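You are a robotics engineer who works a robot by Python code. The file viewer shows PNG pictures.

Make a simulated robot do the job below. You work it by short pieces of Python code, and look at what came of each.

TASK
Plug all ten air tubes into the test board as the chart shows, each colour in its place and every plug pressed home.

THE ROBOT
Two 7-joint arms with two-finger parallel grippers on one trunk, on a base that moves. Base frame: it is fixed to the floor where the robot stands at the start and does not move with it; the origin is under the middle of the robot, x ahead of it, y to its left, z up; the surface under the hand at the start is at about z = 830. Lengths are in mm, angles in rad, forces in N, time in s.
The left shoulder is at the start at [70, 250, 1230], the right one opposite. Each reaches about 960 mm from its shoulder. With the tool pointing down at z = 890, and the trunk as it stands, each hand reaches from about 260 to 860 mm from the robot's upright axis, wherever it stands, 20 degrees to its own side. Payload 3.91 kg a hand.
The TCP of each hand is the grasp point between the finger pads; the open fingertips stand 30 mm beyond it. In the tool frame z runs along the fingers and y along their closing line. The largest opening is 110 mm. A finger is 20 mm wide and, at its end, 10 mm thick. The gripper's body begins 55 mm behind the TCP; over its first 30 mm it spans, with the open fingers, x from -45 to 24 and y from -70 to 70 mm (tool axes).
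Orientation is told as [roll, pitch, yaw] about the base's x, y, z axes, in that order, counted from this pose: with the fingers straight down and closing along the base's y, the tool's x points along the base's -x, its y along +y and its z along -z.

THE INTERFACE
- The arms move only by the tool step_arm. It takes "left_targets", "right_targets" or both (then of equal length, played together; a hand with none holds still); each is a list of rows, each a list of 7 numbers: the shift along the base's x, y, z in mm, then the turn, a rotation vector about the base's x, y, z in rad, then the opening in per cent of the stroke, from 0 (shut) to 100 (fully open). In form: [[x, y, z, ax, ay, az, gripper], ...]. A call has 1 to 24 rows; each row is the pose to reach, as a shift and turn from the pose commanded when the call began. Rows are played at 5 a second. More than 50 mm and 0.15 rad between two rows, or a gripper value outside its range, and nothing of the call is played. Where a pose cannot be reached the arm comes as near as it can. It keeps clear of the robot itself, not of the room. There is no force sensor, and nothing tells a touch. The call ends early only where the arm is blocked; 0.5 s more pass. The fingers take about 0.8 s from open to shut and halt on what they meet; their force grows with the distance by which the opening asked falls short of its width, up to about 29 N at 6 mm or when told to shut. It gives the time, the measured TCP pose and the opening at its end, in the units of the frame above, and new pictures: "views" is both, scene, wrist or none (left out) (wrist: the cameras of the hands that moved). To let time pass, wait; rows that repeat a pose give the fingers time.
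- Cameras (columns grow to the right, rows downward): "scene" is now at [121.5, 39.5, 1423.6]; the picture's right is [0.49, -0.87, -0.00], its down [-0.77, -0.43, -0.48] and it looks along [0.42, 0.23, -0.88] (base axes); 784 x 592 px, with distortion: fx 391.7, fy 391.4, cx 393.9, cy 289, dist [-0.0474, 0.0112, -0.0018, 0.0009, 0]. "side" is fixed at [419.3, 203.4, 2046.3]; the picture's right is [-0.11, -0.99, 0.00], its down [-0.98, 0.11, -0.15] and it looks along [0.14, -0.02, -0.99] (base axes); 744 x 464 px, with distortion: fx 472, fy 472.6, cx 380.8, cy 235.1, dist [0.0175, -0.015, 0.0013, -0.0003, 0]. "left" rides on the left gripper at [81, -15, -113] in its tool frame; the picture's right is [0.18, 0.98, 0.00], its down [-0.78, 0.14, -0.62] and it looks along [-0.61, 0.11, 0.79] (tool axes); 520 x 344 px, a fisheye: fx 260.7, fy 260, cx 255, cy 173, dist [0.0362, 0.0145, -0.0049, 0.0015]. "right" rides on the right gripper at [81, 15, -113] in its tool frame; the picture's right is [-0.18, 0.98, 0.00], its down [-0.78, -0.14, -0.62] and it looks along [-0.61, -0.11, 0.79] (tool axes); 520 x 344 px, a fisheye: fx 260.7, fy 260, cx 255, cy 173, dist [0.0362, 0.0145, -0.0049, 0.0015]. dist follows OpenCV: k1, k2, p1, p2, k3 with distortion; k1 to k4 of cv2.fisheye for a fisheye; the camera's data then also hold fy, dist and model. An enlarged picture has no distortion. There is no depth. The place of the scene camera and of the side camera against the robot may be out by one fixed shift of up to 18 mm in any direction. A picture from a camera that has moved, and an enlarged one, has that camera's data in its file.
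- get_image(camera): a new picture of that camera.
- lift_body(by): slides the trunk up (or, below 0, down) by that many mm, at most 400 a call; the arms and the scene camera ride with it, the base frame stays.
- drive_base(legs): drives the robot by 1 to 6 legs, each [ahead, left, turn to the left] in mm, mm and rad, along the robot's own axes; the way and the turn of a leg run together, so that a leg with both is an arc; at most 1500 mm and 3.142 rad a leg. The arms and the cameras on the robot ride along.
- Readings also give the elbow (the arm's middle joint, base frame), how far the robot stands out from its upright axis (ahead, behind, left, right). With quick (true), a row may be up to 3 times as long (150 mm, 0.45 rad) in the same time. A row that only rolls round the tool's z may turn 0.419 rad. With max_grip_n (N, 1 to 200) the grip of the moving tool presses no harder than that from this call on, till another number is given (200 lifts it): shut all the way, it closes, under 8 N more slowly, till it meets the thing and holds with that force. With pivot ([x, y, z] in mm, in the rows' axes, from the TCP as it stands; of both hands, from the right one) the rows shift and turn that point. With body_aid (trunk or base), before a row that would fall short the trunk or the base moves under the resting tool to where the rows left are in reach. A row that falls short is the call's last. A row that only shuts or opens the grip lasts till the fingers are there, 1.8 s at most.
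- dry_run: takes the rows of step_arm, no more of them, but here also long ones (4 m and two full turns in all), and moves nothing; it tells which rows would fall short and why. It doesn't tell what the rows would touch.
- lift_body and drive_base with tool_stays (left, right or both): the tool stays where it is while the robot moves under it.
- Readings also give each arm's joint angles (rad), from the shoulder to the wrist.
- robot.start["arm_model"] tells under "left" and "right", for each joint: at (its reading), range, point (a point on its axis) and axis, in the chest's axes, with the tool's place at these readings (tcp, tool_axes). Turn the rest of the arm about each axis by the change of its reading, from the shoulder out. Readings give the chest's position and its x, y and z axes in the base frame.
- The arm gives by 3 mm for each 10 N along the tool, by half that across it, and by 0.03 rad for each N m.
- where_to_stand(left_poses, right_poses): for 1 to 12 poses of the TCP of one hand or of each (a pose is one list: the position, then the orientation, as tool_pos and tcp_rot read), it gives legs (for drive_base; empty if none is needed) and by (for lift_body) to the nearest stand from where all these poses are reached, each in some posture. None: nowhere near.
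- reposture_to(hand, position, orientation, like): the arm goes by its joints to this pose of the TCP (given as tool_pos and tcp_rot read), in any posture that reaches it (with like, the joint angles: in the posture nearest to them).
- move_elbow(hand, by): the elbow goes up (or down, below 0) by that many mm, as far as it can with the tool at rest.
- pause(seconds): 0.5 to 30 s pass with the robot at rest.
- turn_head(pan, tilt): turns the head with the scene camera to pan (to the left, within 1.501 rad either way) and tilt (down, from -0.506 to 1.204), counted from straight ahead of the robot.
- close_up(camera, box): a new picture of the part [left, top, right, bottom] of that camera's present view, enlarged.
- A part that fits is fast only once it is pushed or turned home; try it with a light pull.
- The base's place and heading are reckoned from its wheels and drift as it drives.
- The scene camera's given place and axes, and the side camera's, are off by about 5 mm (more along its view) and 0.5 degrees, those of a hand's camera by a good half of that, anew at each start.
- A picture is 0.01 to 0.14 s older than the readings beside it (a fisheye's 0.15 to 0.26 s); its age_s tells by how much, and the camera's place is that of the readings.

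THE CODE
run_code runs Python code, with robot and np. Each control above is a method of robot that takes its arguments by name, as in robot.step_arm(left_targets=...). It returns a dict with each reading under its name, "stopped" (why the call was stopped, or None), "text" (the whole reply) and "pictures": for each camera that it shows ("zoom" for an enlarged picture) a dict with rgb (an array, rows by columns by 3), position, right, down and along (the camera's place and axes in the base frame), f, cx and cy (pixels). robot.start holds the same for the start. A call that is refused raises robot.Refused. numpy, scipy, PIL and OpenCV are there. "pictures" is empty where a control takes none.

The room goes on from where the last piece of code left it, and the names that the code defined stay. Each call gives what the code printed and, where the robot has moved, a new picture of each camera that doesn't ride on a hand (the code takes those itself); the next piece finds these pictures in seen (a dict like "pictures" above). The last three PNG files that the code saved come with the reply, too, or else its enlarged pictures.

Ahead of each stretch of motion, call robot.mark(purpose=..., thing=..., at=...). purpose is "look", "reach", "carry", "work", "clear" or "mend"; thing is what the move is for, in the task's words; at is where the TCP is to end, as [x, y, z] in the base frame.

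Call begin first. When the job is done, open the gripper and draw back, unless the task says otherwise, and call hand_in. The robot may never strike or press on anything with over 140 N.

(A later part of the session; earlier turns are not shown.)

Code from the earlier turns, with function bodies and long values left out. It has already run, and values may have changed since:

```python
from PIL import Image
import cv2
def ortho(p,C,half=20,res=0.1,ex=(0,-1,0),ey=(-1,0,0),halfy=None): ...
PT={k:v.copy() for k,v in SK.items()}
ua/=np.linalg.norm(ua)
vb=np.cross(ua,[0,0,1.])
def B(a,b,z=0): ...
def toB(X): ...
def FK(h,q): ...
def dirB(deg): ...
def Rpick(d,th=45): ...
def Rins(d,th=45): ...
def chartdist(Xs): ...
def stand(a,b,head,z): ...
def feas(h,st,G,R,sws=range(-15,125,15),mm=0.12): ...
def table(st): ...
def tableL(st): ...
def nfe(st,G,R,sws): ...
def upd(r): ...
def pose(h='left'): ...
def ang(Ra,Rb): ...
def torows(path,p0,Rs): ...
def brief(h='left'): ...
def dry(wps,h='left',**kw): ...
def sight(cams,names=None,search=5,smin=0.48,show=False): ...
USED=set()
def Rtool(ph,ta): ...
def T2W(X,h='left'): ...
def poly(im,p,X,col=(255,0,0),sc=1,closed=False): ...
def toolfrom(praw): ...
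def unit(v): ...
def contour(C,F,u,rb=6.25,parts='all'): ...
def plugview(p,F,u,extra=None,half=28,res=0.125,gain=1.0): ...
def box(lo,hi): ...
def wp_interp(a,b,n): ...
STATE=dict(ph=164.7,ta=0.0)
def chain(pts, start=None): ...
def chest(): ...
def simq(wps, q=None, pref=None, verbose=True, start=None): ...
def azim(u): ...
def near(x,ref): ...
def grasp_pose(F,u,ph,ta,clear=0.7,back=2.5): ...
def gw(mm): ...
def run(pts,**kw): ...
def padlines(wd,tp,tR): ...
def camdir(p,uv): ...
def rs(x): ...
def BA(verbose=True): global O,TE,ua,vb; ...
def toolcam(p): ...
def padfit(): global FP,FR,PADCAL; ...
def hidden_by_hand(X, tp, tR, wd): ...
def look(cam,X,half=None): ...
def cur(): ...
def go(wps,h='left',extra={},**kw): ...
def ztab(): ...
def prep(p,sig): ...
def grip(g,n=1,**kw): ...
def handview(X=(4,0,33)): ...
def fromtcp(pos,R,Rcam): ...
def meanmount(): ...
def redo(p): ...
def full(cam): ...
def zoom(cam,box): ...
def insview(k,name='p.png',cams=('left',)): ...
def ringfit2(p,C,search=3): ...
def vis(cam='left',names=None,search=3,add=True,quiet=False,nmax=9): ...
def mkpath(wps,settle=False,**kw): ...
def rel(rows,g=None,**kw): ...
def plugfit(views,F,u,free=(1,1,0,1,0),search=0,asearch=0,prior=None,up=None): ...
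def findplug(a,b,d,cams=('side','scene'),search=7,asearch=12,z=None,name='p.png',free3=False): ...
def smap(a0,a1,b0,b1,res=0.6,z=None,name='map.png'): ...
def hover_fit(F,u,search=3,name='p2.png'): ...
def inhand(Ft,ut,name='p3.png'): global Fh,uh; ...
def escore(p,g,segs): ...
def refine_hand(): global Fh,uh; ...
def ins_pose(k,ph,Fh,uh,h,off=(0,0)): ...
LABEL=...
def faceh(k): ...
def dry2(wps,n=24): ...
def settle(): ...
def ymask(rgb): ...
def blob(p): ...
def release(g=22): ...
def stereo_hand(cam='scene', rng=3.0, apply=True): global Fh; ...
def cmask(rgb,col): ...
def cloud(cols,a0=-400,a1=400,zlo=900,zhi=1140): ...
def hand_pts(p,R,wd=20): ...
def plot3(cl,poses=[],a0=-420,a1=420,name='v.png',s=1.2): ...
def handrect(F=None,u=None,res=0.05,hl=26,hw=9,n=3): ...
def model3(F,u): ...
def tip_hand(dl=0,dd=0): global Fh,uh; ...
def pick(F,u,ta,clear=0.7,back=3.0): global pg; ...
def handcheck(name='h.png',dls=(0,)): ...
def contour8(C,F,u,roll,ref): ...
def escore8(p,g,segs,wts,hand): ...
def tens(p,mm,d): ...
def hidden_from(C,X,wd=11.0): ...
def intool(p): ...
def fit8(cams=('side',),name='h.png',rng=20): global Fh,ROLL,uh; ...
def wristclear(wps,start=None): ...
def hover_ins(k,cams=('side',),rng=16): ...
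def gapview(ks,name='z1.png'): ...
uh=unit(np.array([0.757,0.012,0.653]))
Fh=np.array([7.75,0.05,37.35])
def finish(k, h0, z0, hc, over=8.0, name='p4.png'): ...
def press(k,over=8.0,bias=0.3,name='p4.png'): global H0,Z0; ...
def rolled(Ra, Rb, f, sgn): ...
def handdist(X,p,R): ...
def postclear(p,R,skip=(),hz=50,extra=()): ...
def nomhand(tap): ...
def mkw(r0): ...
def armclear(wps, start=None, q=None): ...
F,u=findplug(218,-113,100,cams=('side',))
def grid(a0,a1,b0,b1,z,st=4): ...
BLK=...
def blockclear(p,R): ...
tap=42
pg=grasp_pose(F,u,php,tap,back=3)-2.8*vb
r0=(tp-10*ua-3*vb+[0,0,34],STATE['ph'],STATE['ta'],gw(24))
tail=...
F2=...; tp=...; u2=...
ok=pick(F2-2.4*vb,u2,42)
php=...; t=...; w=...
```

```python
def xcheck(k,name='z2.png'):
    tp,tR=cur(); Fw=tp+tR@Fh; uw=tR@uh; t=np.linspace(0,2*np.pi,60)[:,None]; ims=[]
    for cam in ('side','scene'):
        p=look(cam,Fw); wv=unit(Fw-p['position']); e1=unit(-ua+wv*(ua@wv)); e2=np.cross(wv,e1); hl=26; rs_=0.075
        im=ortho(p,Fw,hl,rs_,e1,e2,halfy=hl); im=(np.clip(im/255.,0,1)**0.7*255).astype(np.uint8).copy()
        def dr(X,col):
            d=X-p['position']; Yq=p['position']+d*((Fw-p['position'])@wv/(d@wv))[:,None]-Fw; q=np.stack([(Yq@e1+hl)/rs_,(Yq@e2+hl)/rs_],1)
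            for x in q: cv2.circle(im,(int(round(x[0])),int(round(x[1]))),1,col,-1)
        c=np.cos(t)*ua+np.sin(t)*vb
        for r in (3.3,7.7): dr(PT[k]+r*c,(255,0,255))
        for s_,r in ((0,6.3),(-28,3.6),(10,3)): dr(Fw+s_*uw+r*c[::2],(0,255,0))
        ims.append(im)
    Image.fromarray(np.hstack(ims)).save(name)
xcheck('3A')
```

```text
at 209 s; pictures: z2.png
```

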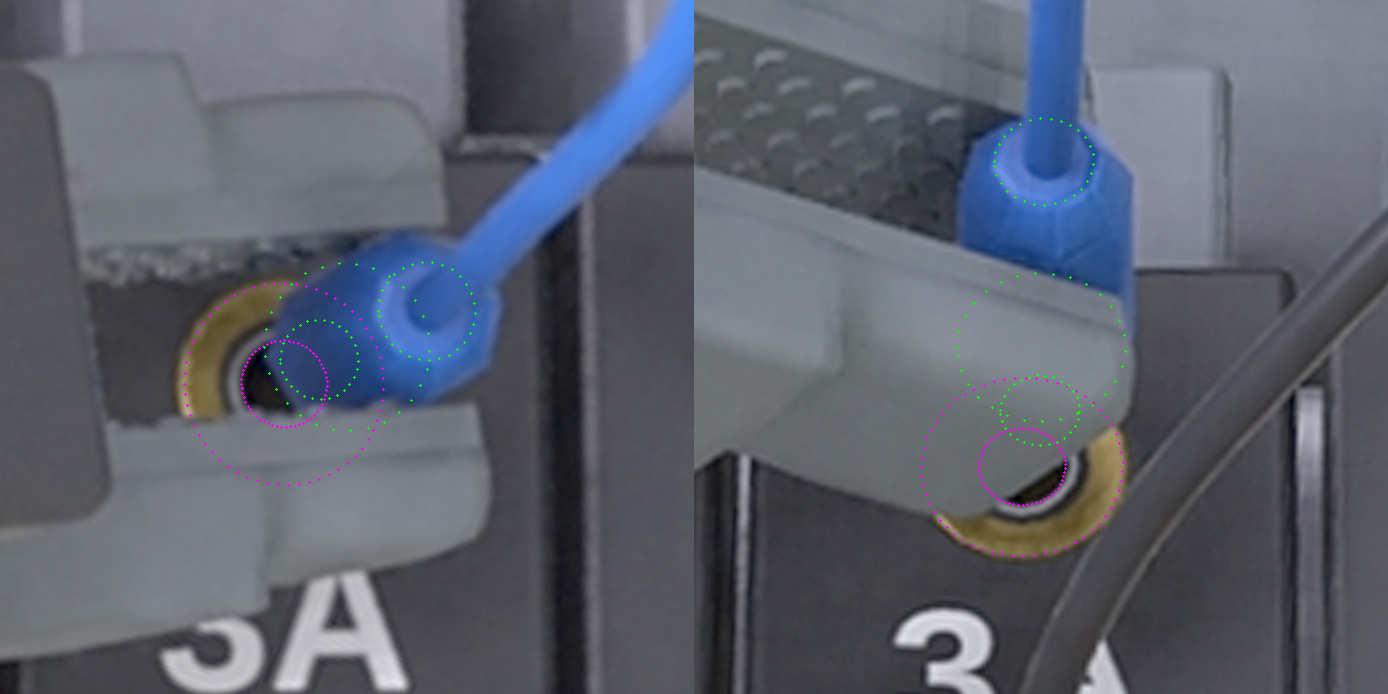

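```python
print(press('3A',over=8,bias=0.2))
```

```text
t 210.3 left [559.6, 38.3, 904.1] [0.002, -0.867, -1.17] w 11.9 q [0.88, 0.932, -1.714, 1.873, 0.958, -0.206, -0.072] elbow [354.8, 456.9, 1215.6] chest [92.7, -104.6, 1379.1]
lead-in face height 8.65
t 211.3 left [560.7, 38.0, 893.5] [0.007, -0.88, -1.172] w 11.9 q [0.873, 0.922, -1.731, 1.843, 0.965, -0.168, -0.086] elbow [356.3, 455.4, 1211.3] chest [92.4, -104.4, 1380.3]
face height by reading -1.95
left rings ['1B', '1A', '2B', '2A', 'AIR'] rms 0.30 visual-reading [-1.06  0.05  0.45] [-1.08  0.11  0.62]
tip-socket (a,b,z) [ -0.4    0.02 -12.51] face h -0.21 tilt [  9.4  -15.73]
False
at 212 s; pictures: scene, side, p4.png
```

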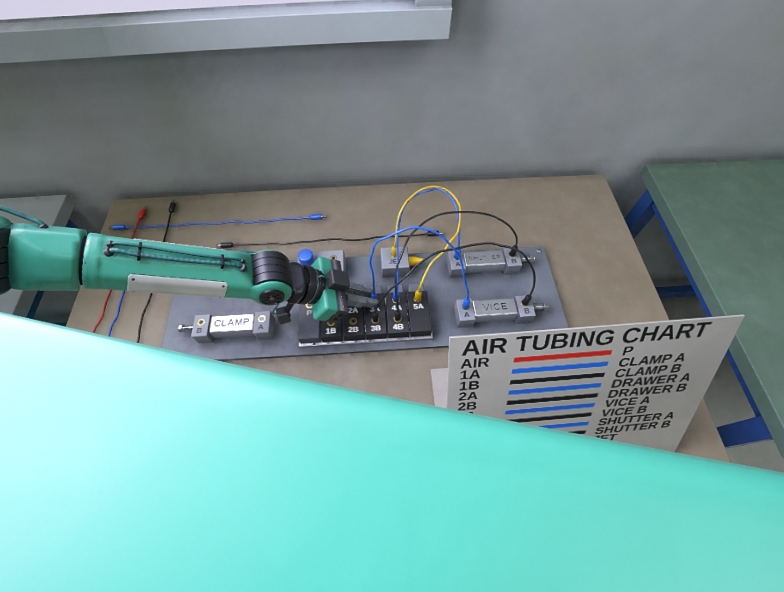

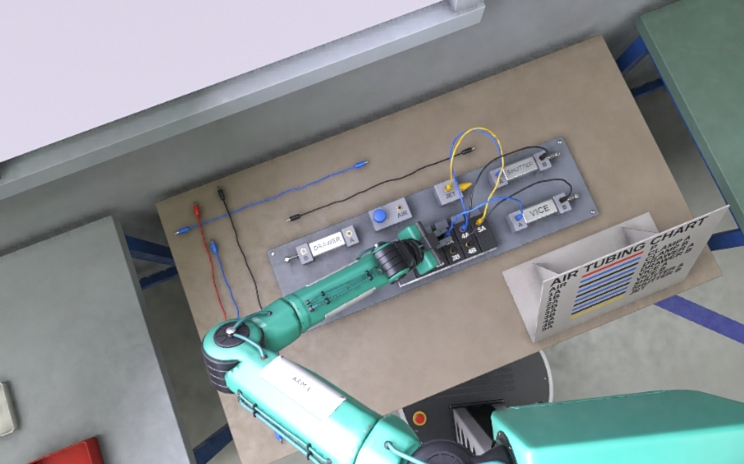

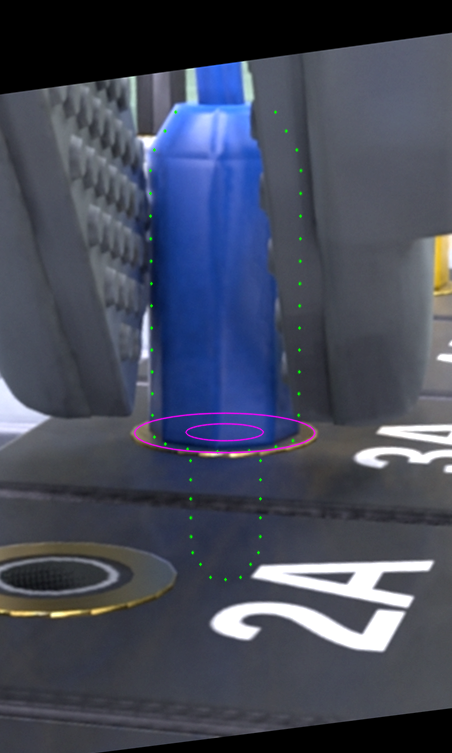

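```python
robot.mark(purpose='work',thing='light pull on the plug in 3A',at=list(map(float,pose()[0])))
z1=pose()[0][2]; rel([[0,0,4.5],[0,0,8.5],[0,0,9.5],[0,0,9.5]]); print('rise under pull %.2f'%(pose()[0][2]-z1))
vis(add=False); insview('3A','p4.png')
def finish(k,h0,z0,hc,over=8.0,name='p4.png'):
    rel([[0,0,x-hc] for x in (2,-2.5,-over+1.8,-over)]); USED.add(k); hn=h0+pose()[0][2]-z0; print('face height by reading %.2f'%hn)
    if hn>1.6 or hn<-2.5: settle(); vis(add=False); insview(k,name); return False
    robot.mark(purpose='work',thing='light pull on the plug in '+LABEL.get(k,k),at=list(map(float,pose()[0])))
    up=over+0.6*hn; z1=pose()[0][2]; rel([[0,0,up*0.6],[0,0,up+1.9],[0,0,up+2.9],[0,0,up+2.9]]); print('rise under pull %.2f'%(pose()[0][2]-z1))
    vis(add=False); insview(k,name); return pose()[0][2]-z1<1.3
F,u=findplug(541,-308,180,cams=('side',))
smap(250,660,-380,380,0.8)
```

```text
t 213.0 left [561.1, 37.3, 894.4] [0.001, -0.863, -1.168] w 11.9 q [0.873, 0.923, -1.723, 1.854, 0.96, -0.197, -0.077] elbow [358.0, 452.3, 1210.8] chest [95.7, -105.4, 1377.9]
rise under pull 1.00
left rings ['1B', '1A', '2B', '2A', 'AIR'] rms 0.10 visual-reading [-1.12  0.21 -0.03] [-0.43  1.47 -0.16]
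tip-socket (a,b,z) [ -0.27  -0.01 -12.47] face h -0.17 tilt [-1.98  0.23]
plug [ 540.1  -307.75  826.55] above table 6.0 dir -176.3 pitch 0.0 score 0.57
at 213 s; pictures: scene, side, p4.png, p.png, map.png
```

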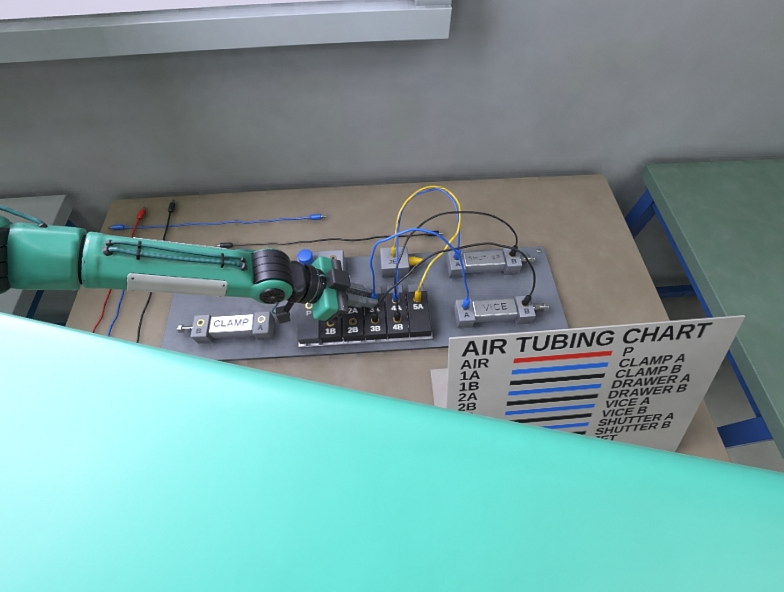

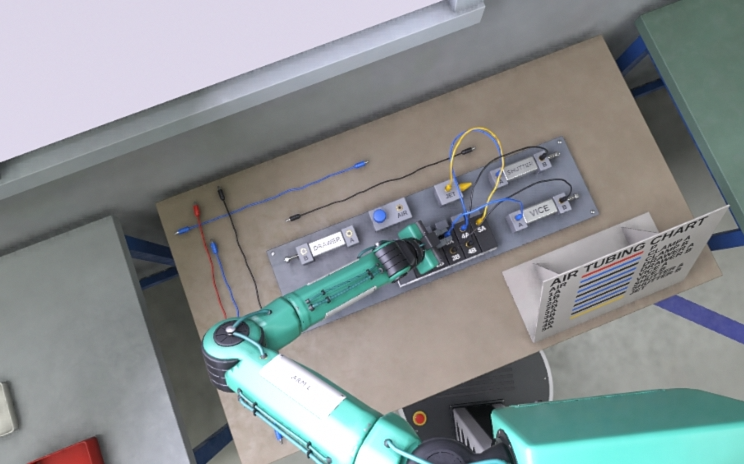

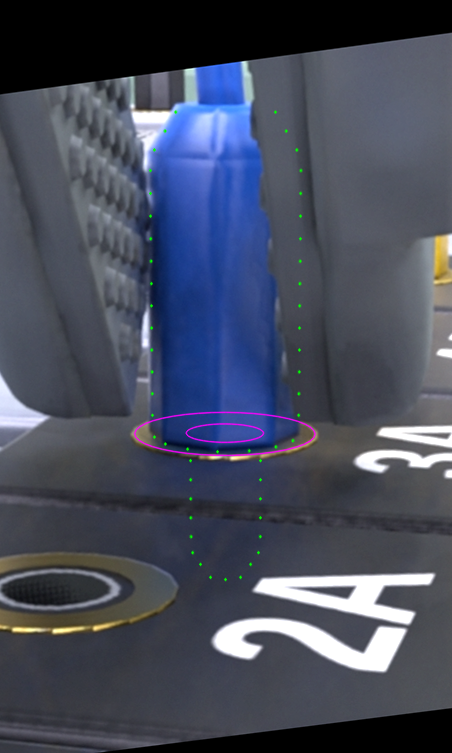

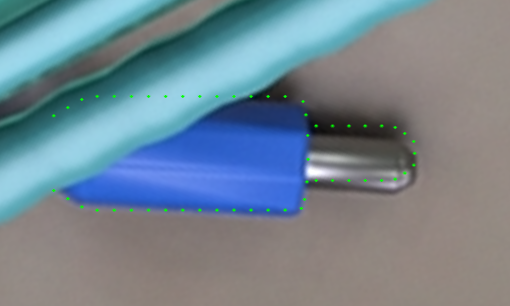

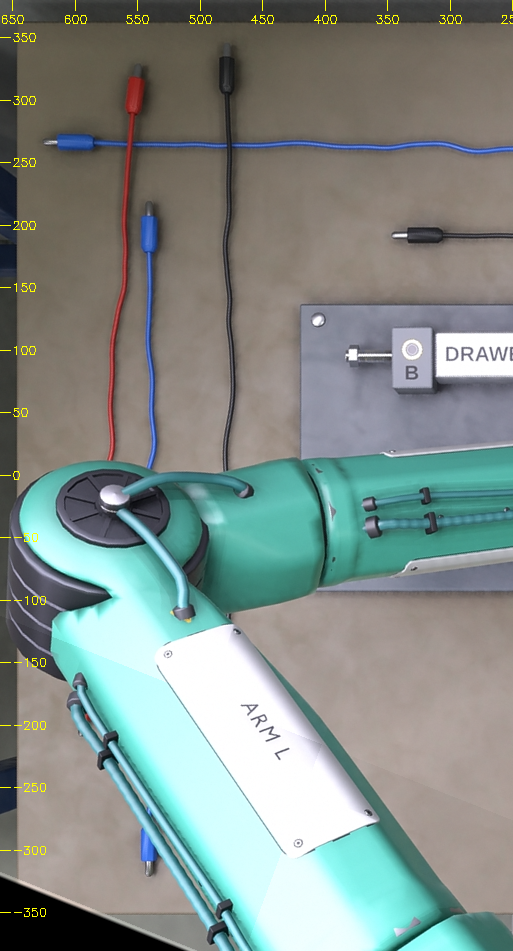

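```python
F=B(540.9,-307.7,ztab()+6); u=dirB(180); php=180; tap=45
pg=grasp_pose(F,u,php,tap,back=3.5); print(toB(pg))
tp,tR=pose(); r0=(tp-38*tR[:,2]+[0,0,6],STATE['ph'],STATE['ta'],gw(22))
tail=[(B(130,-40,985),105,-35,gw(24)),(B(380,-170,1000),145,5,gw(24)),(B(525,-265,950),174,36,gw(24)),(pg+[0,0,62],php,tap,gw(24)),(pg+[0,0,22],php,tap,gw(24))]
w=chain([r0]+tail); q1,_,_=simq(w); print(dry2(w))
Fh1,uh1=nomhand(45); hv,tah=ins_pose('2A',152,Fh1,uh1,17); print(toB(hv),postclear(hv-[0,0,17],Rtool(152,tah),hz=60))
def trace(pl,st,q):
    for p_ in pl:
        w_=chain([p_],start=st); q,mm,wo=simq(w_,q=q,start=(st[0],Rtool(st[1],st[2])),verbose=False); st=p_
        C,Rc=chest(); P=FK('left',q)[2]; print(np.round(toB(p_[0])),p_[1],round(p_[2]),'q',np.round(q,2),'margin %.2f j%d worst %.0f'%(mm.min(),mm.argmin()+1,wo),'elbow',np.round(toB(C+Rc@P[3])),'wrist',np.round(toB(C+Rc@P[5])))
    return q
pl2=[(pg+[0,0,60],180,42,0),(B(535,-170,1060),182,25,0),(B(510,-10,1230),190,10,0),(B(400,10,1260),195,0,0),(B(220,0,1215),185,-15,0),(B(60,-12,1130),165,-35,0),(hv+[0,0,90],152,tah,0),(hv,152,tah,0)]
trace(pl2,(pg,php,tap,0),q1)
```

```text
[ 540.9  -275.92  849.54]
sim q [ 0.71  1.56 -1.97  1.67  1.73 -1.07  0.22] margins [1.87 0.73 0.59 0.1  1.13 0.87 2.61] worst 0.0 elbow [ 591.13 -245.69 1357.9 ]
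every row is in reach
[ 32.82 -20.31 912.82] [(16, '3A', 2), (27, '3B', 3), (60, '4A', 2)]
[ 541. -276.  910.] 180 42 q [ 0.75  1.68 -1.94  1.79  1.67 -1.09  0.24] margin 0.59 j3 worst 0 elbow [ 599. -276. 1394.] wrist [ 541. -149. 1051.]
[ 535. -170. 1060.] 182 25 q [ 0.92  1.98 -1.61  2.    1.69 -1.31  0.25] margin 0.52 j4 worst 0 elbow [ 599. -371. 1466.] wrist [ 538.  -90. 1232.]
[ 510.  -10. 1230.] 190 10 q [ 1.04  1.87 -1.09  1.86  1.79 -1.66  0.47] margin 0.35 j6 worst 0 elbow [ 603. -337. 1438.] wrist [ 516.   23. 1417.]
[ 400.   10. 1260.] 195 0 q [ 1.04  1.76 -0.91  2.09  1.73 -1.64  0.89] margin 0.36 j6 worst 0 elbow [ 602. -300. 1421.] wrist [ 400.   10. 1450.]
[ 220.    0. 1215.] 185 -15 q [ 1.03  1.37 -0.92  2.42  1.34 -1.67  1.33] margin 0.10 j4 worst 0 elbow [ 560. -173. 1342.] wrist [ 216.  -49. 1399.]
[  60.  -12. 1130.] 165 -35 q [ 0.97  0.94 -1.28  2.49  0.58 -1.63  1.41] margin 0.01 j4 worst 0 elbow [ 454.  -75. 1242.] wrist [  88. -117. 1286.]
[  33.  -20. 1003.] 152 -45 q [ 0.73  0.93 -1.51  2.32  0.02 -1.23  1.37] margin 0.04 j4 worst 0 elbow [ 462. -114. 1191.] wrist [  96. -139. 1137.]
[ 33. -20. 913.] 152 -45 q [ 0.62  0.87 -1.55  2.11 -0.16 -1.09  1.46] margin 0.23 j4 worst 0 elbow [ 449. -130. 1158.] wrist [  96. -139. 1047.]
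at 213 s; pictures: scene, side
```

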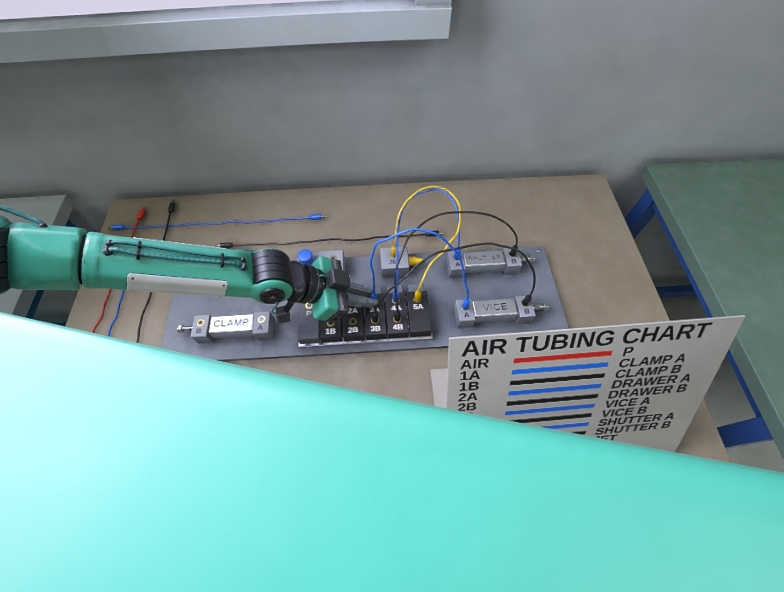

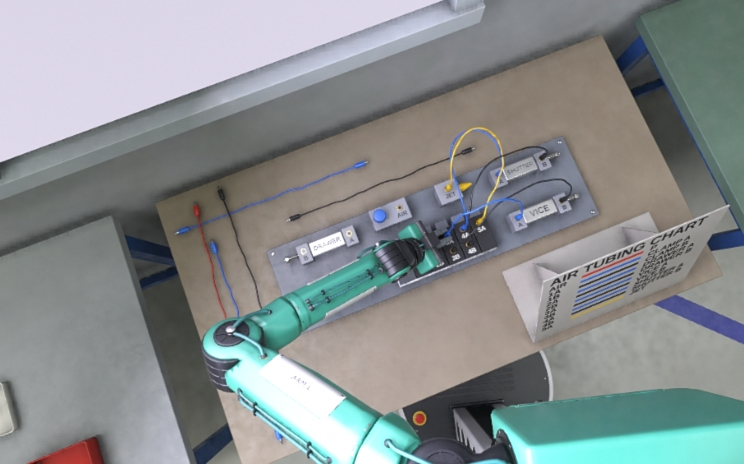

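```python
import time
NS=23; SL=457/NS; EI=95.**3; WP=600.
def hfield(a,b):
    sg=lambda x:np.clip(x/6+0.5,0,1)
    bx=lambda a0,a1,b0,b1:sg(a-a0)*sg(a1-a)*sg(b-b0)*sg(b1-b)
    return ztab()+9.5*bx(-419,419,-92,135)
OBST=[((-132,132),(-75,42),865),((188,342),(-52,-2),867),((342,378),(-34,-18),858),((188,342),(68,118),867),((342,378),(86,102),858),((36,134),(74,134),870),((98,132),(91,125),890),((-100,-44),(74,134),870)]
OBC=np.array([[(o[0][0]+o[0][1])/2,(o[1][0]+o[1][1])/2,(o[2]+700)/2] for o in OBST]); OBH=np.array([[(o[0][1]-o[0][0])/2,(o[1][1]-o[1][0])/2,(o[2]-700)/2] for o in OBST])
def rodsim(X,heads,mu=0.6,tailfix=False,it=25):
    # X: nodes in board coords: head face, head back, ..., tail back, tail face. heads: list of (face, back). Newton steps on a quasi-static energy
    n=len(X); L=np.array([28.]+[SL]*NS+[28.]); wt=np.full(n,SL); wt[-2]=WP*0.35; wt[-1]=WP*0.65; rad=np.full(n,2.); rad[-2:]=6; out=[]; Nf=np.zeros(n); zt=ztab()
    Bm=np.zeros((n-2,n))
    for i in range(n-2): Bm[i,i]=1/L[i]; Bm[i,i+1]=-1/L[i]-1/L[i+1]; Bm[i,i+2]=1/L[i+1]
    kb=np.full(n-2,EI/SL); kb[[0,-1]]*=2; KB=np.kron(Bm.T@(kb[:,None]*Bm),np.eye(3)); ks=3000.; kc=600.; I3=np.eye(3)
    fr=np.arange(6,3*n-(6 if tailfix else 0)); X=X.copy()
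    for hf,hb in heads:
        X0=X.copy(); X[0],X[1]=hf,hb
        for k in range(it):
            H=KB.copy(); g=(KB@X.ravel()).reshape(n,3); g[:,2]+=wt
            d=np.diff(X,axis=0); l=np.linalg.norm(d,axis=1); t=d/l[:,None]; f=ks*(l-L); g[:-1]-=f[:,None]*t; g[1:]+=f[:,None]*t
            Hs=ks*t[:,:,None]*t[:,None,:]+(np.maximum(f,-0.0)/l)[:,None,None]*(I3-t[:,:,None]*t[:,None,:]); H4=H.reshape(n,3,n,3); ii=np.arange(n-1)
            H4[ii,:,ii,:]+=Hs; H4[ii+1,:,ii+1,:]+=Hs; H4[ii,:,ii+1,:]-=Hs; H4[ii+1,:,ii,:]-=Hs
            pen=np.maximum(0,hfield(X[:,0],X[:,1])+rad-X[:,2]); g[:,2]-=kc*pen; D=np.zeros((n,3)); D[:,2]=kc*(pen>0); Nn=kc*pen
            rl=X[:,None,:]-OBC; q=OBH+rad[:,None,None]-np.abs(rl); ins=(q>0).all(2)
            for i,j in zip(*np.nonzero(ins)):
                ax=q[i,j].argmin(); g[i,ax]-=kc*q[i,j,ax]*np.sign(rl[i,j,ax]); D[i,ax]+=kc; Nn[i]+=kc*q[i,j,ax]
            Nf=0.7*Nf+0.3*np.minimum(Nn,wt*2+100); dx=X-X0; c=mu*Nf/np.sqrt((dx[:,:2]**2).sum(1)+0.05); g[:,:2]+=c[:,None]*dx[:,:2]; D[:,:2]+=c[:,None]; D+=0.6; g+=0.1*dx
            H[np.arange(3*n),np.arange(3*n)]+=D.ravel(); s=np.linalg.solve(H[np.ix_(fr,fr)],-g.ravel()[fr]); s*=min(1,3/np.abs(s).max()); X.ravel()[fr]+=s
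        out.append(X.copy())
    return out
def headpath(pl,st,Fh_,uh_,step=7):
    path=mkpath([(st[0],Rtool(st[1],st[2]),0)]+chain(pl,start=st),vmax=step,wmax=0.04,ease=(1,1))
    return [(toB(p+R@Fh_),toB(p+R@(Fh_-28*uh_))) for p,R,g in path]
def straight(Fa,Fb):
    Fa,Fb=np.array(Fa,float),np.array(Fb,float); e=unit(Fb-Fa); s=np.concatenate([[0],28+SL*np.arange(NS+1),[513]]); X=Fa+s[:,None]*e; X[2:-2,2]-=4; return X
def showrod(out,name='r.png',every=12,s=1.1):
    im=np.full((int(760*s),int(800*s),3),240,np.uint8); im2=np.full((int(560*s),int(800*s),3),240,np.uint8)
    P1=lambda X:np.stack([(660-X[:,0])*s,(380-X[:,1])*s],1).astype(np.int32); P2=lambda X:np.stack([(660-X[:,0])*s,(1370-X[:,2])*s],1).astype(np.int32)
    for o in OBST+[((-419,419),(-92,135),830),((-645,645),(-352,360),820),((479,481),(-183,333),824),((100,612),(262,264),824),((-180,334),(191,193),824)]:
        q=np.array([[o[0][0],o[1][0],800],[o[0][1],o[1][1],o[2]]],float)
        for I,Pj in ((im,P1),(im2,P2)): a_,b_=Pj(q); cv2.rectangle(I,tuple(map(int,a_)),tuple(map(int,b_)),(150,150,150))
    for i in list(range(0,len(out),every))+[len(out)-1]:
        f=i/len(out); col=(int(255*f),0,int(255*(1-f)))
        for I,Pj in ((im,P1),(im2,P2)): q=Pj(out[i]); cv2.polylines(I,[q],False,col); cv2.polylines(I,[q[:2],q[-2:]],False,col,5)
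    Image.fromarray(np.vstack([im,im2])).save(name); X=out[-1]; print('tail face',np.round(X[-1]),'dir %.0f'%np.degrees(np.arctan2(*(X[-1]-X[-2])[:2])),'back z %.0f'%X[-2,2])
t0=time.time(); Xb1=straight([541,-308,826.5],[541,205,826.5]); st=(pg,180,45,0)
pl2=[(pg+[0,0,60],180,42,0),(B(535,-170,1060),182,30,0),(B(510,-20,1220),190,20,0),(B(400,15,1240),195,15,0),(B(220,20,1200),190,5,0),(B(50,10,1120),175,-15,0),(hv+[0,0,85],155,-42,0),(hv,152,tah,0),(hv-[0,0,17],152,tah,0)]
out=rodsim(Xb1,headpath(pl2,st,Fh1,uh1)); showrod(out); print(time.time()-t0,len(out))
```

```text
tail face [388. 150. 826.] dir 73 back z 827
2.0562591552734375 170
at 213 s; pictures: r.png
```

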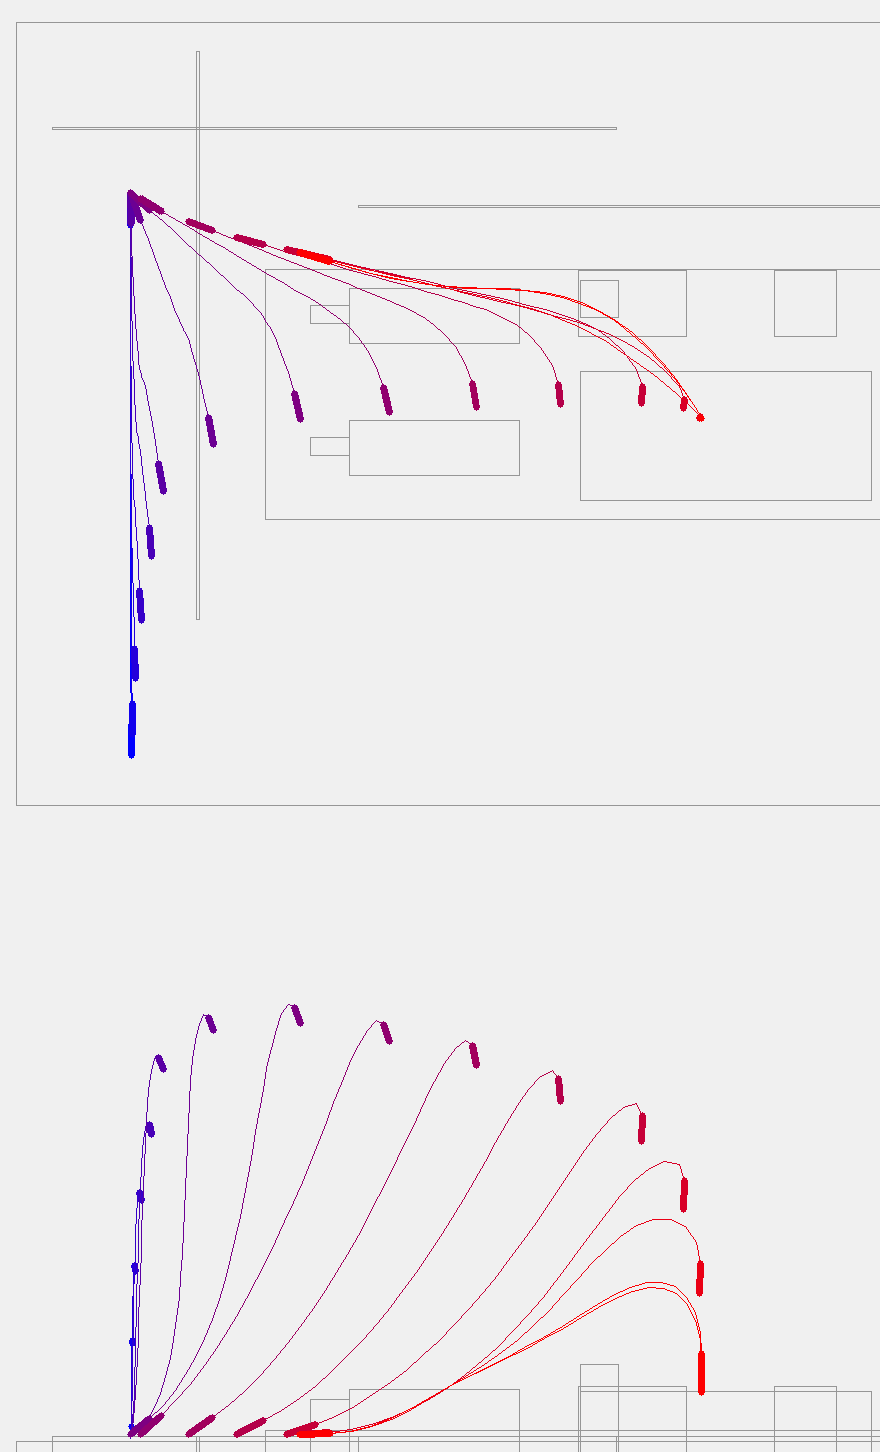

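```python
for bt,zt_ in ((-110,1270),(-90,1300),(-130,1290)):
    pl2=[(pg+[0,0,70],180,42,0),(B(535,-215,1090),184,28,0),(B(515,bt,zt_),195,18,0),(B(390,bt*0.45,zt_-10),205,16,0),(B(215,-5,1215),198,10,0),(B(45,8,1130),180,-10,0),(hv+[0,0,90],158,-40,0),(hv,152,tah,0),(hv-[0,0,17],152,tah,0)]
    out=rodsim(Xb1,headpath(pl2,st,Fh1,uh1)); showrod(out,'r%d.png'%(-bt))
    if bt==-110: trace(pl2,st,q1)
```

```text
tail face [422.  95. 826.] dir 82 back z 840
[ 541. -276.  920.] 180 42 q [ 0.75  1.71 -1.93  1.81  1.67 -1.11  0.24] margin 0.59 j3 worst 0 elbow [ 600. -283. 1401.] wrist [ 541. -149. 1061.]
[ 535. -215. 1090.] 184 28 q [ 0.89  2.1  -1.6   2.08  1.73 -1.34  0.24] margin 0.43 j4 worst 0 elbow [ 588. -406. 1496.] wrist [ 541. -126. 1258.]
[ 515. -110. 1270.] 195 18 q [ 0.91  2.14 -1.04  2.    2.   -1.67  0.45] margin 0.33 j6 worst 0 elbow [ 582. -415. 1511.] wrist [ 530.  -53. 1451.]
[ 390.  -49. 1260.] 205 16 q [ 0.71  1.9  -0.72  2.11  2.03 -1.61  1.  ] margin 0.35 j6 worst 0 elbow [ 594. -323. 1480.] wrist [ 412.   -2. 1443.]
[ 215.   -5. 1215.] 198 10 q [ 0.86  1.23 -0.68  2.2   1.69 -1.88  1.49] margin 0.13 j6 worst 0 elbow [ 536. -146. 1297.] wrist [ 225.   26. 1402.]
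[  45.    8. 1130.] 180 -10 q [ 1.16  0.84 -1.3   2.22  1.16 -1.71  1.58] margin 0.15 j6 worst 0 elbow [ 413.  -33. 1273.] wrist [  45.  -25. 1317.]
[  33.  -20. 1003.] 158 -40 q [ 0.92  0.88 -1.67  2.31  0.15 -1.34  1.52] margin 0.18 j4 worst 0 elbow [ 439.  -77. 1215.] wrist [  79. -134. 1148.]
[ 33. -20. 913.] 152 -45 q [ 0.78  0.86 -1.75  2.11 -0.16 -1.11  1.58] margin 0.24 j4 worst 0 elbow [ 438.  -98. 1182.] wrist [  96. -139. 1047.]
[ 33. -20. 896.] 152 -45 q [ 0.76  0.85 -1.76  2.07 -0.19 -1.08  1.6 ] margin 0.44 j4 worst 0 elbow [ 435. -100. 1175.] wrist [  96. -139. 1030.]
tail face [402.  60. 836.] dir 92 back z 835
tail face [403.  59. 836.] dir 92 back z 835
at 213 s; pictures: r110.png, r90.png, r130.png
```

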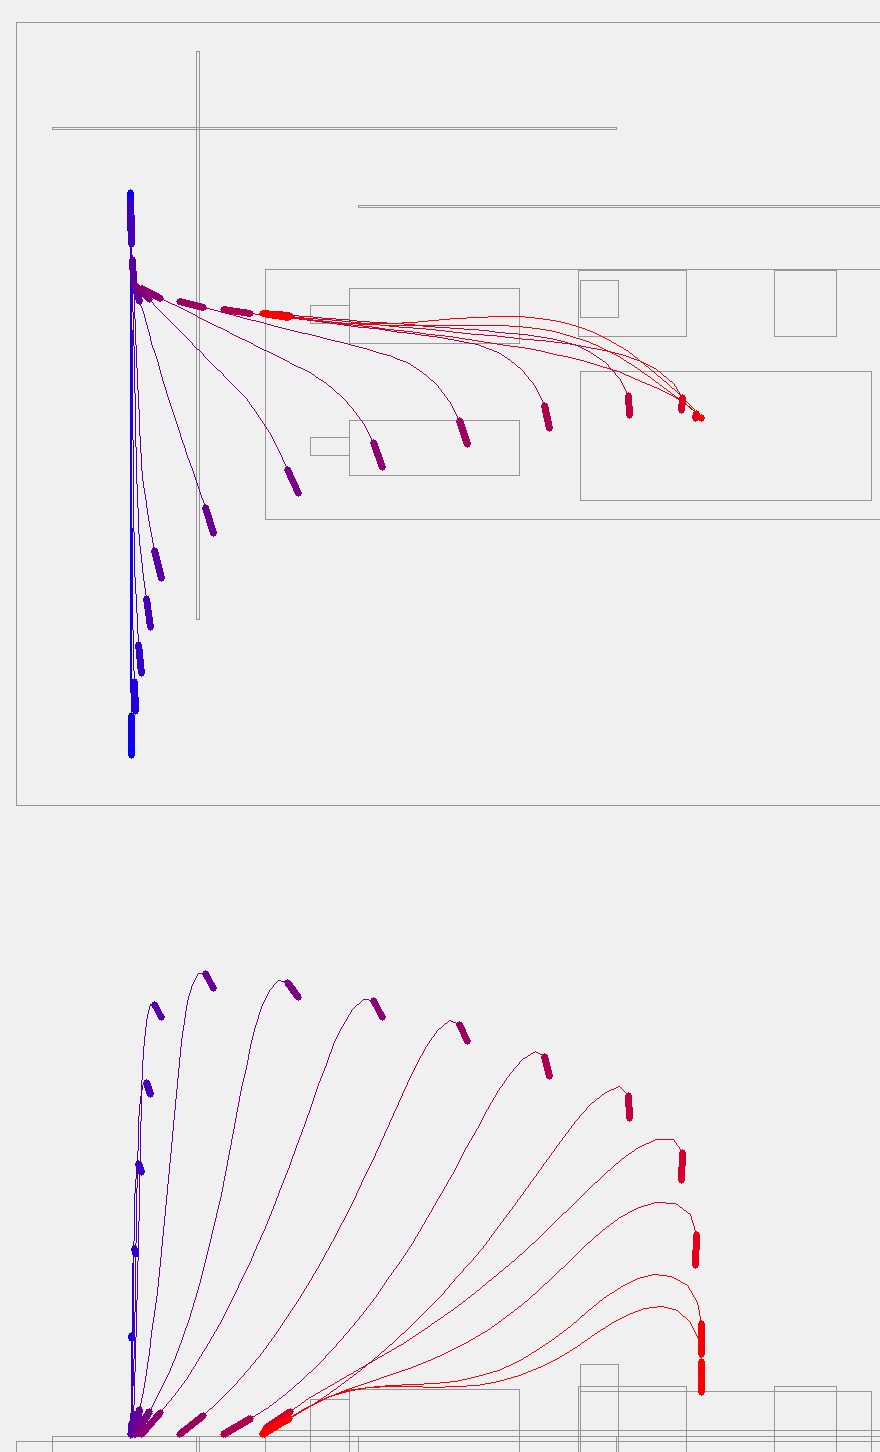

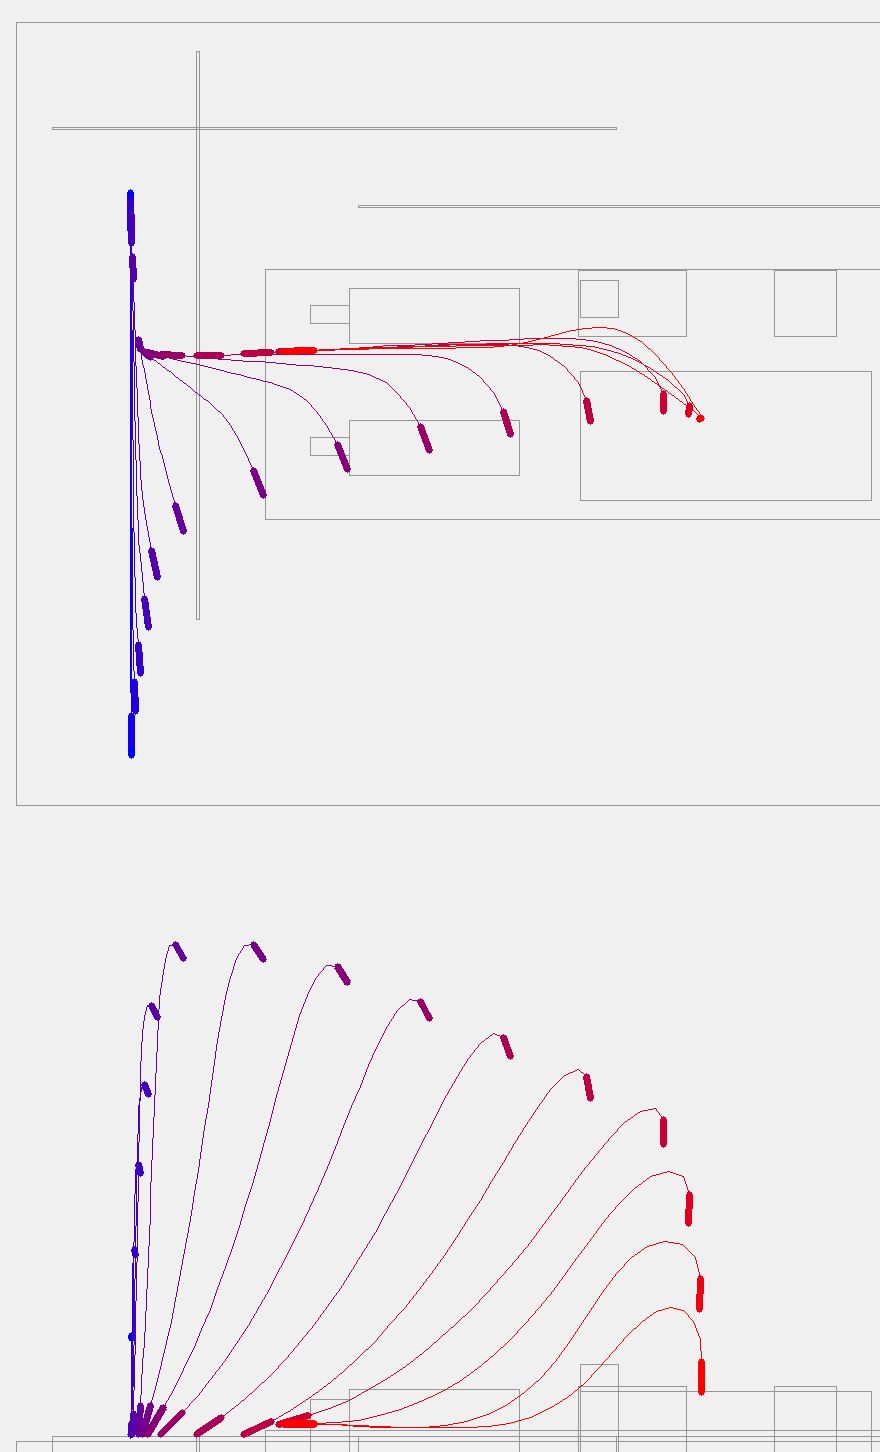

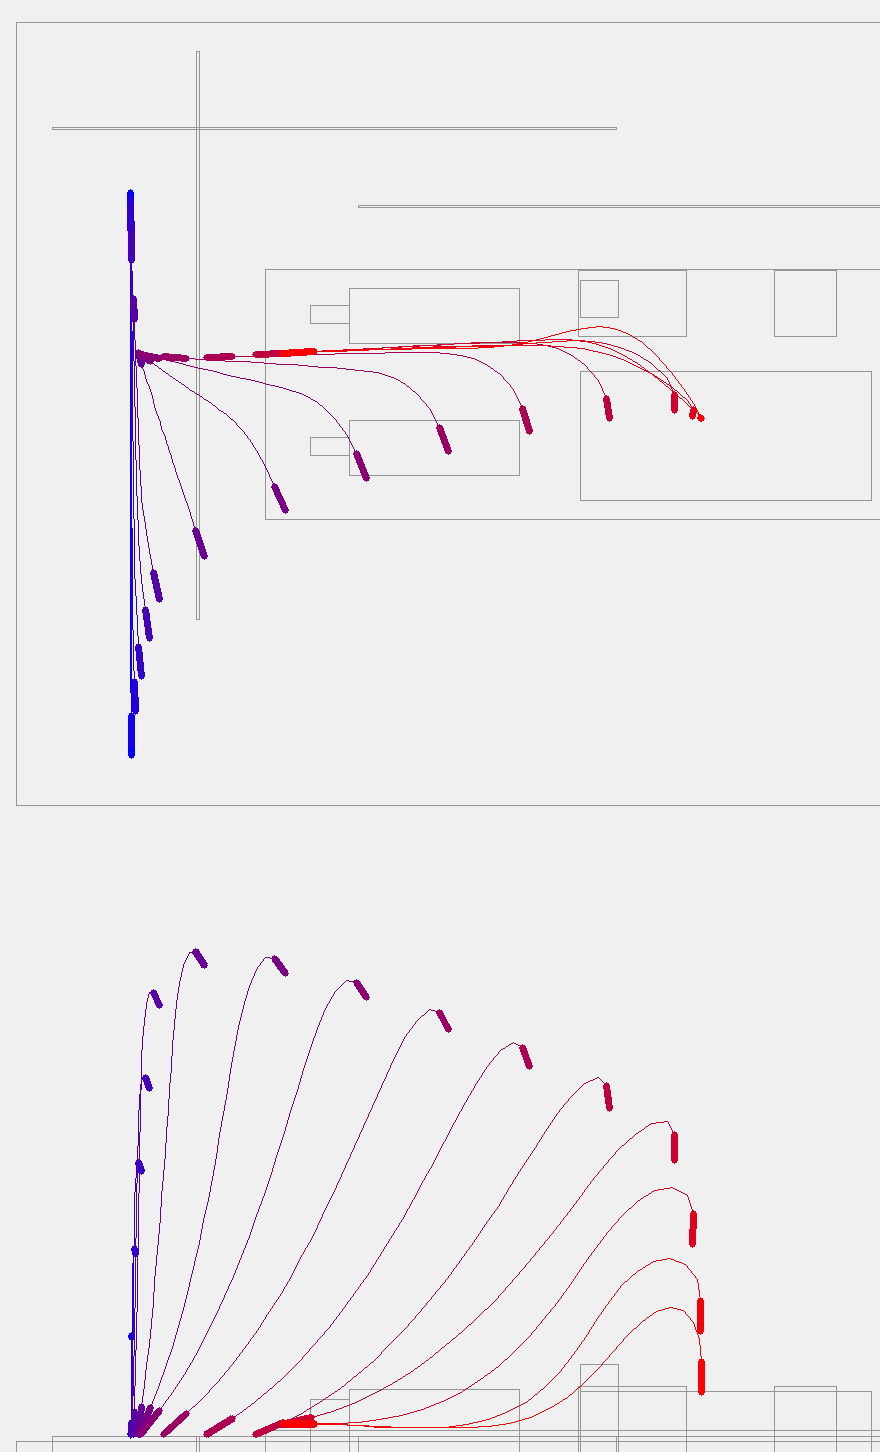

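```python
pl2=[(pg+[0,0,70],180,44,0),(B(540,-280,1060),180,38,0),(B(535,-262,1205),182,32,0),(B(490,-130,1240),192,22,0),(B(350,-15,1230),203,16,0),(B(195,12,1205),198,9,0),(B(40,8,1140),180,-9,0),(hv+[0,0,90],158,-40,0),(hv,152,tah,0),(hv-[0,0,17],152,tah,0)]
hp=headpath(pl2,st,Fh1,uh1)
for l_,mu in ((80,0.6),(110,0.6),(95,1.0),(95,0.35),(95,0.6)):
    EI=l_**3.; out=rodsim(Xb1,hp,mu=mu); showrod(out)
trace(pl2,st,q1)
```

```text
tail face [403.  67. 836.] dir 88 back z 836
tail face [386.  77. 835.] dir 97 back z 849
tail face [400.  74. 835.] dir 91 back z 850
tail face [386.  70. 835.] dir 106 back z 850
tail face [392.  72. 835.] dir 95 back z 850
[ 541. -276.  920.] 180 44 q [ 0.75  1.69 -1.93  1.8   1.68 -1.14  0.23] margin 0.59 j3 worst 0 elbow [ 600. -278. 1396.] wrist [ 541. -144. 1056.]
[ 540. -280. 1060.] 180 38 q [ 0.81  2.07 -1.72  2.09  1.66 -1.33  0.19] margin 0.42 j4 worst 0 elbow [ 589. -390. 1498.] wrist [ 540. -163. 1210.]
[ 535. -262. 1205.] 182 32 q [ 0.88  2.36 -1.4   2.2   1.85 -1.58  0.11] margin 0.21 j2 worst 0 elbow [ 547. -480. 1554.] wrist [ 539. -161. 1366.]
[ 490. -130. 1240.] 192 22 q [ 0.84  2.14 -1.08  2.09  2.01 -1.62  0.45] margin 0.23 j2 worst 0 elbow [ 579. -408. 1521.] wrist [ 505.  -60. 1416.]
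[ 350.  -15. 1230.] 203 16 q [ 0.67  1.68 -0.64  2.07  1.92 -1.68  1.12] margin 0.32 j6 worst 0 elbow [ 594. -262. 1416.] wrist [ 370.   33. 1413.]
[ 195.   12. 1205.] 198 9 q [ 0.95  1.18 -0.81  2.16  1.65 -1.86  1.51] margin 0.15 j6 worst 0 elbow [ 521. -125. 1295.] wrist [ 204.   40. 1393.]
[  40.    8. 1140.] 180 -9 q [ 1.21  0.83 -1.32  2.21  1.21 -1.7   1.59] margin 0.17 j6 worst 0 elbow [ 408.  -26. 1284.] wrist [  40.  -22. 1328.]
[  33.  -20. 1003.] 158 -40 q [ 0.96  0.88 -1.72  2.31  0.15 -1.34  1.55] margin 0.18 j4 worst 0 elbow [ 436.  -70. 1223.] wrist [  79. -134. 1148.]
[ 33. -20. 913.] 152 -45 q [ 0.82  0.86 -1.8   2.11 -0.16 -1.11  1.62] margin 0.24 j4 worst 0 elbow [ 435.  -90. 1189.] wrist [  96. -139. 1047.]
[ 33. -20. 896.] 152 -45 q [ 0.8   0.84 -1.81  2.07 -0.19 -1.09  1.64] margin 0.44 j4 worst 0 elbow [ 431.  -92. 1181.] wrist [  96. -139. 1030.]
at 213 s; pictures: r.png
```

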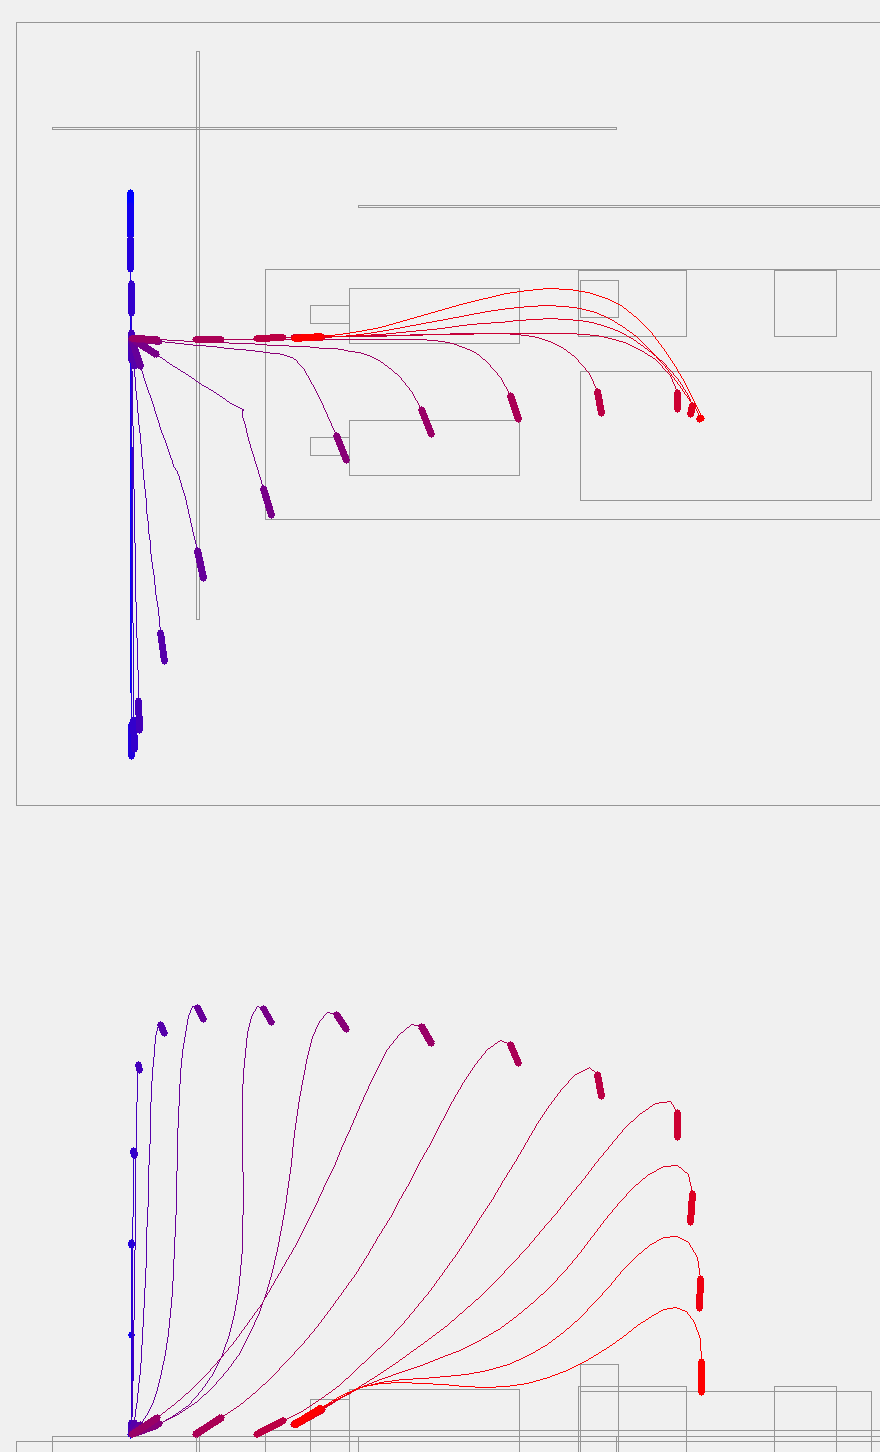

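```python
def carry_b1(pg,hv,tah): return [(pg+[0,0,70],180,44,0),(B(540,-280,1080),180,38,0),(B(535,-258,1252),184,32,0),(B(485,-130,1262),200,22,0),(B(350,-20,1235),215,14,0),(B(195,5,1205),212,2,0),(B(40,0,1138),192,-16,0),(hv+[0,0,90],162,-42,0),(hv,152,tah,0)]
pl2=carry_b1(pg,hv,tah); hp=headpath(pl2+[(hv-[0,0,17],152,tah,0)],st,Fh1,uh1)
for l_,mu in ((80,0.6),(110,0.6),(95,1.0),(95,0.35),(95,0.6)):
    EI=l_**3.; out=rodsim(Xb1,hp,mu=mu); showrod(out)
trace(pl2,st,q1)
print(dry2(chain([r0]+tail+[(pg,180,45,gw(24))]+pl2)))
```

```text
tail face [406.  33. 836.] dir 92 back z 836
tail face [394.  42. 836.] dir 97 back z 835
tail face [411.  37. 836.] dir 92 back z 835
tail face [386.  38. 836.] dir 97 back z 835
tail face [401.  37. 836.] dir 95 back z 835
[ 541. -276.  920.] 180 44 q [ 0.75  1.69 -1.93  1.8   1.68 -1.14  0.23] margin 0.59 j3 worst 0 elbow [ 600. -278. 1396.] wrist [ 541. -144. 1056.]
[ 540. -280. 1080.] 180 38 q [ 0.82  2.12 -1.69  2.11  1.68 -1.37  0.18] margin 0.40 j4 worst 0 elbow [ 584. -403. 1508.] wrist [ 540. -163. 1230.]
[ 535. -258. 1252.] 184 32 q [ 0.86  2.42 -1.28  2.18  1.95 -1.67  0.09] margin 0.15 j2 worst 0 elbow [ 533. -493. 1571.] wrist [ 542. -158. 1413.]
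[ 485. -130. 1262.] 200 22 q [ 0.79  2.19 -1.02  2.07  2.1  -1.6   0.55] margin 0.18 j2 worst 0 elbow [ 570. -414. 1540.] wrist [ 509.  -63. 1438.]
[ 350.  -20. 1235.] 215 14 q [ 0.61  1.77 -0.62  2.11  1.95 -1.56  1.29] margin 0.40 j4 worst 0 elbow [ 595. -280. 1444.] wrist [ 376.   18. 1419.]
[ 195.    5. 1205.] 212 2 q [ 0.88  1.18 -0.73  2.24  1.53 -1.86  1.78] margin 0.14 j6 worst 0 elbow [ 523. -131. 1287.] wrist [ 199.   11. 1395.]
[  40.   -0. 1138.] 192 -16 q [ 1.23  0.79 -1.37  2.27  1.09 -1.77  1.88] margin 0.15 j6 worst 0 elbow [ 396.  -19. 1284.] wrist [  29.  -51. 1321.]
[  33.  -20. 1003.] 162 -42 q [ 1.07  0.84 -1.86  2.31  0.11 -1.4   1.72] margin 0.16 j4 worst 0 elbow [ 418.  -49. 1239.] wrist [  72. -141. 1144.]
[ 33. -20. 913.] 152 -45 q [ 0.96  0.83 -1.96  2.11 -0.16 -1.13  1.73] margin 0.24 j4 worst 0 elbow [ 420.  -65. 1211.] wrist [  96. -139. 1047.]
every row is in reach
at 213 s; pictures: scene, side, r.png
```

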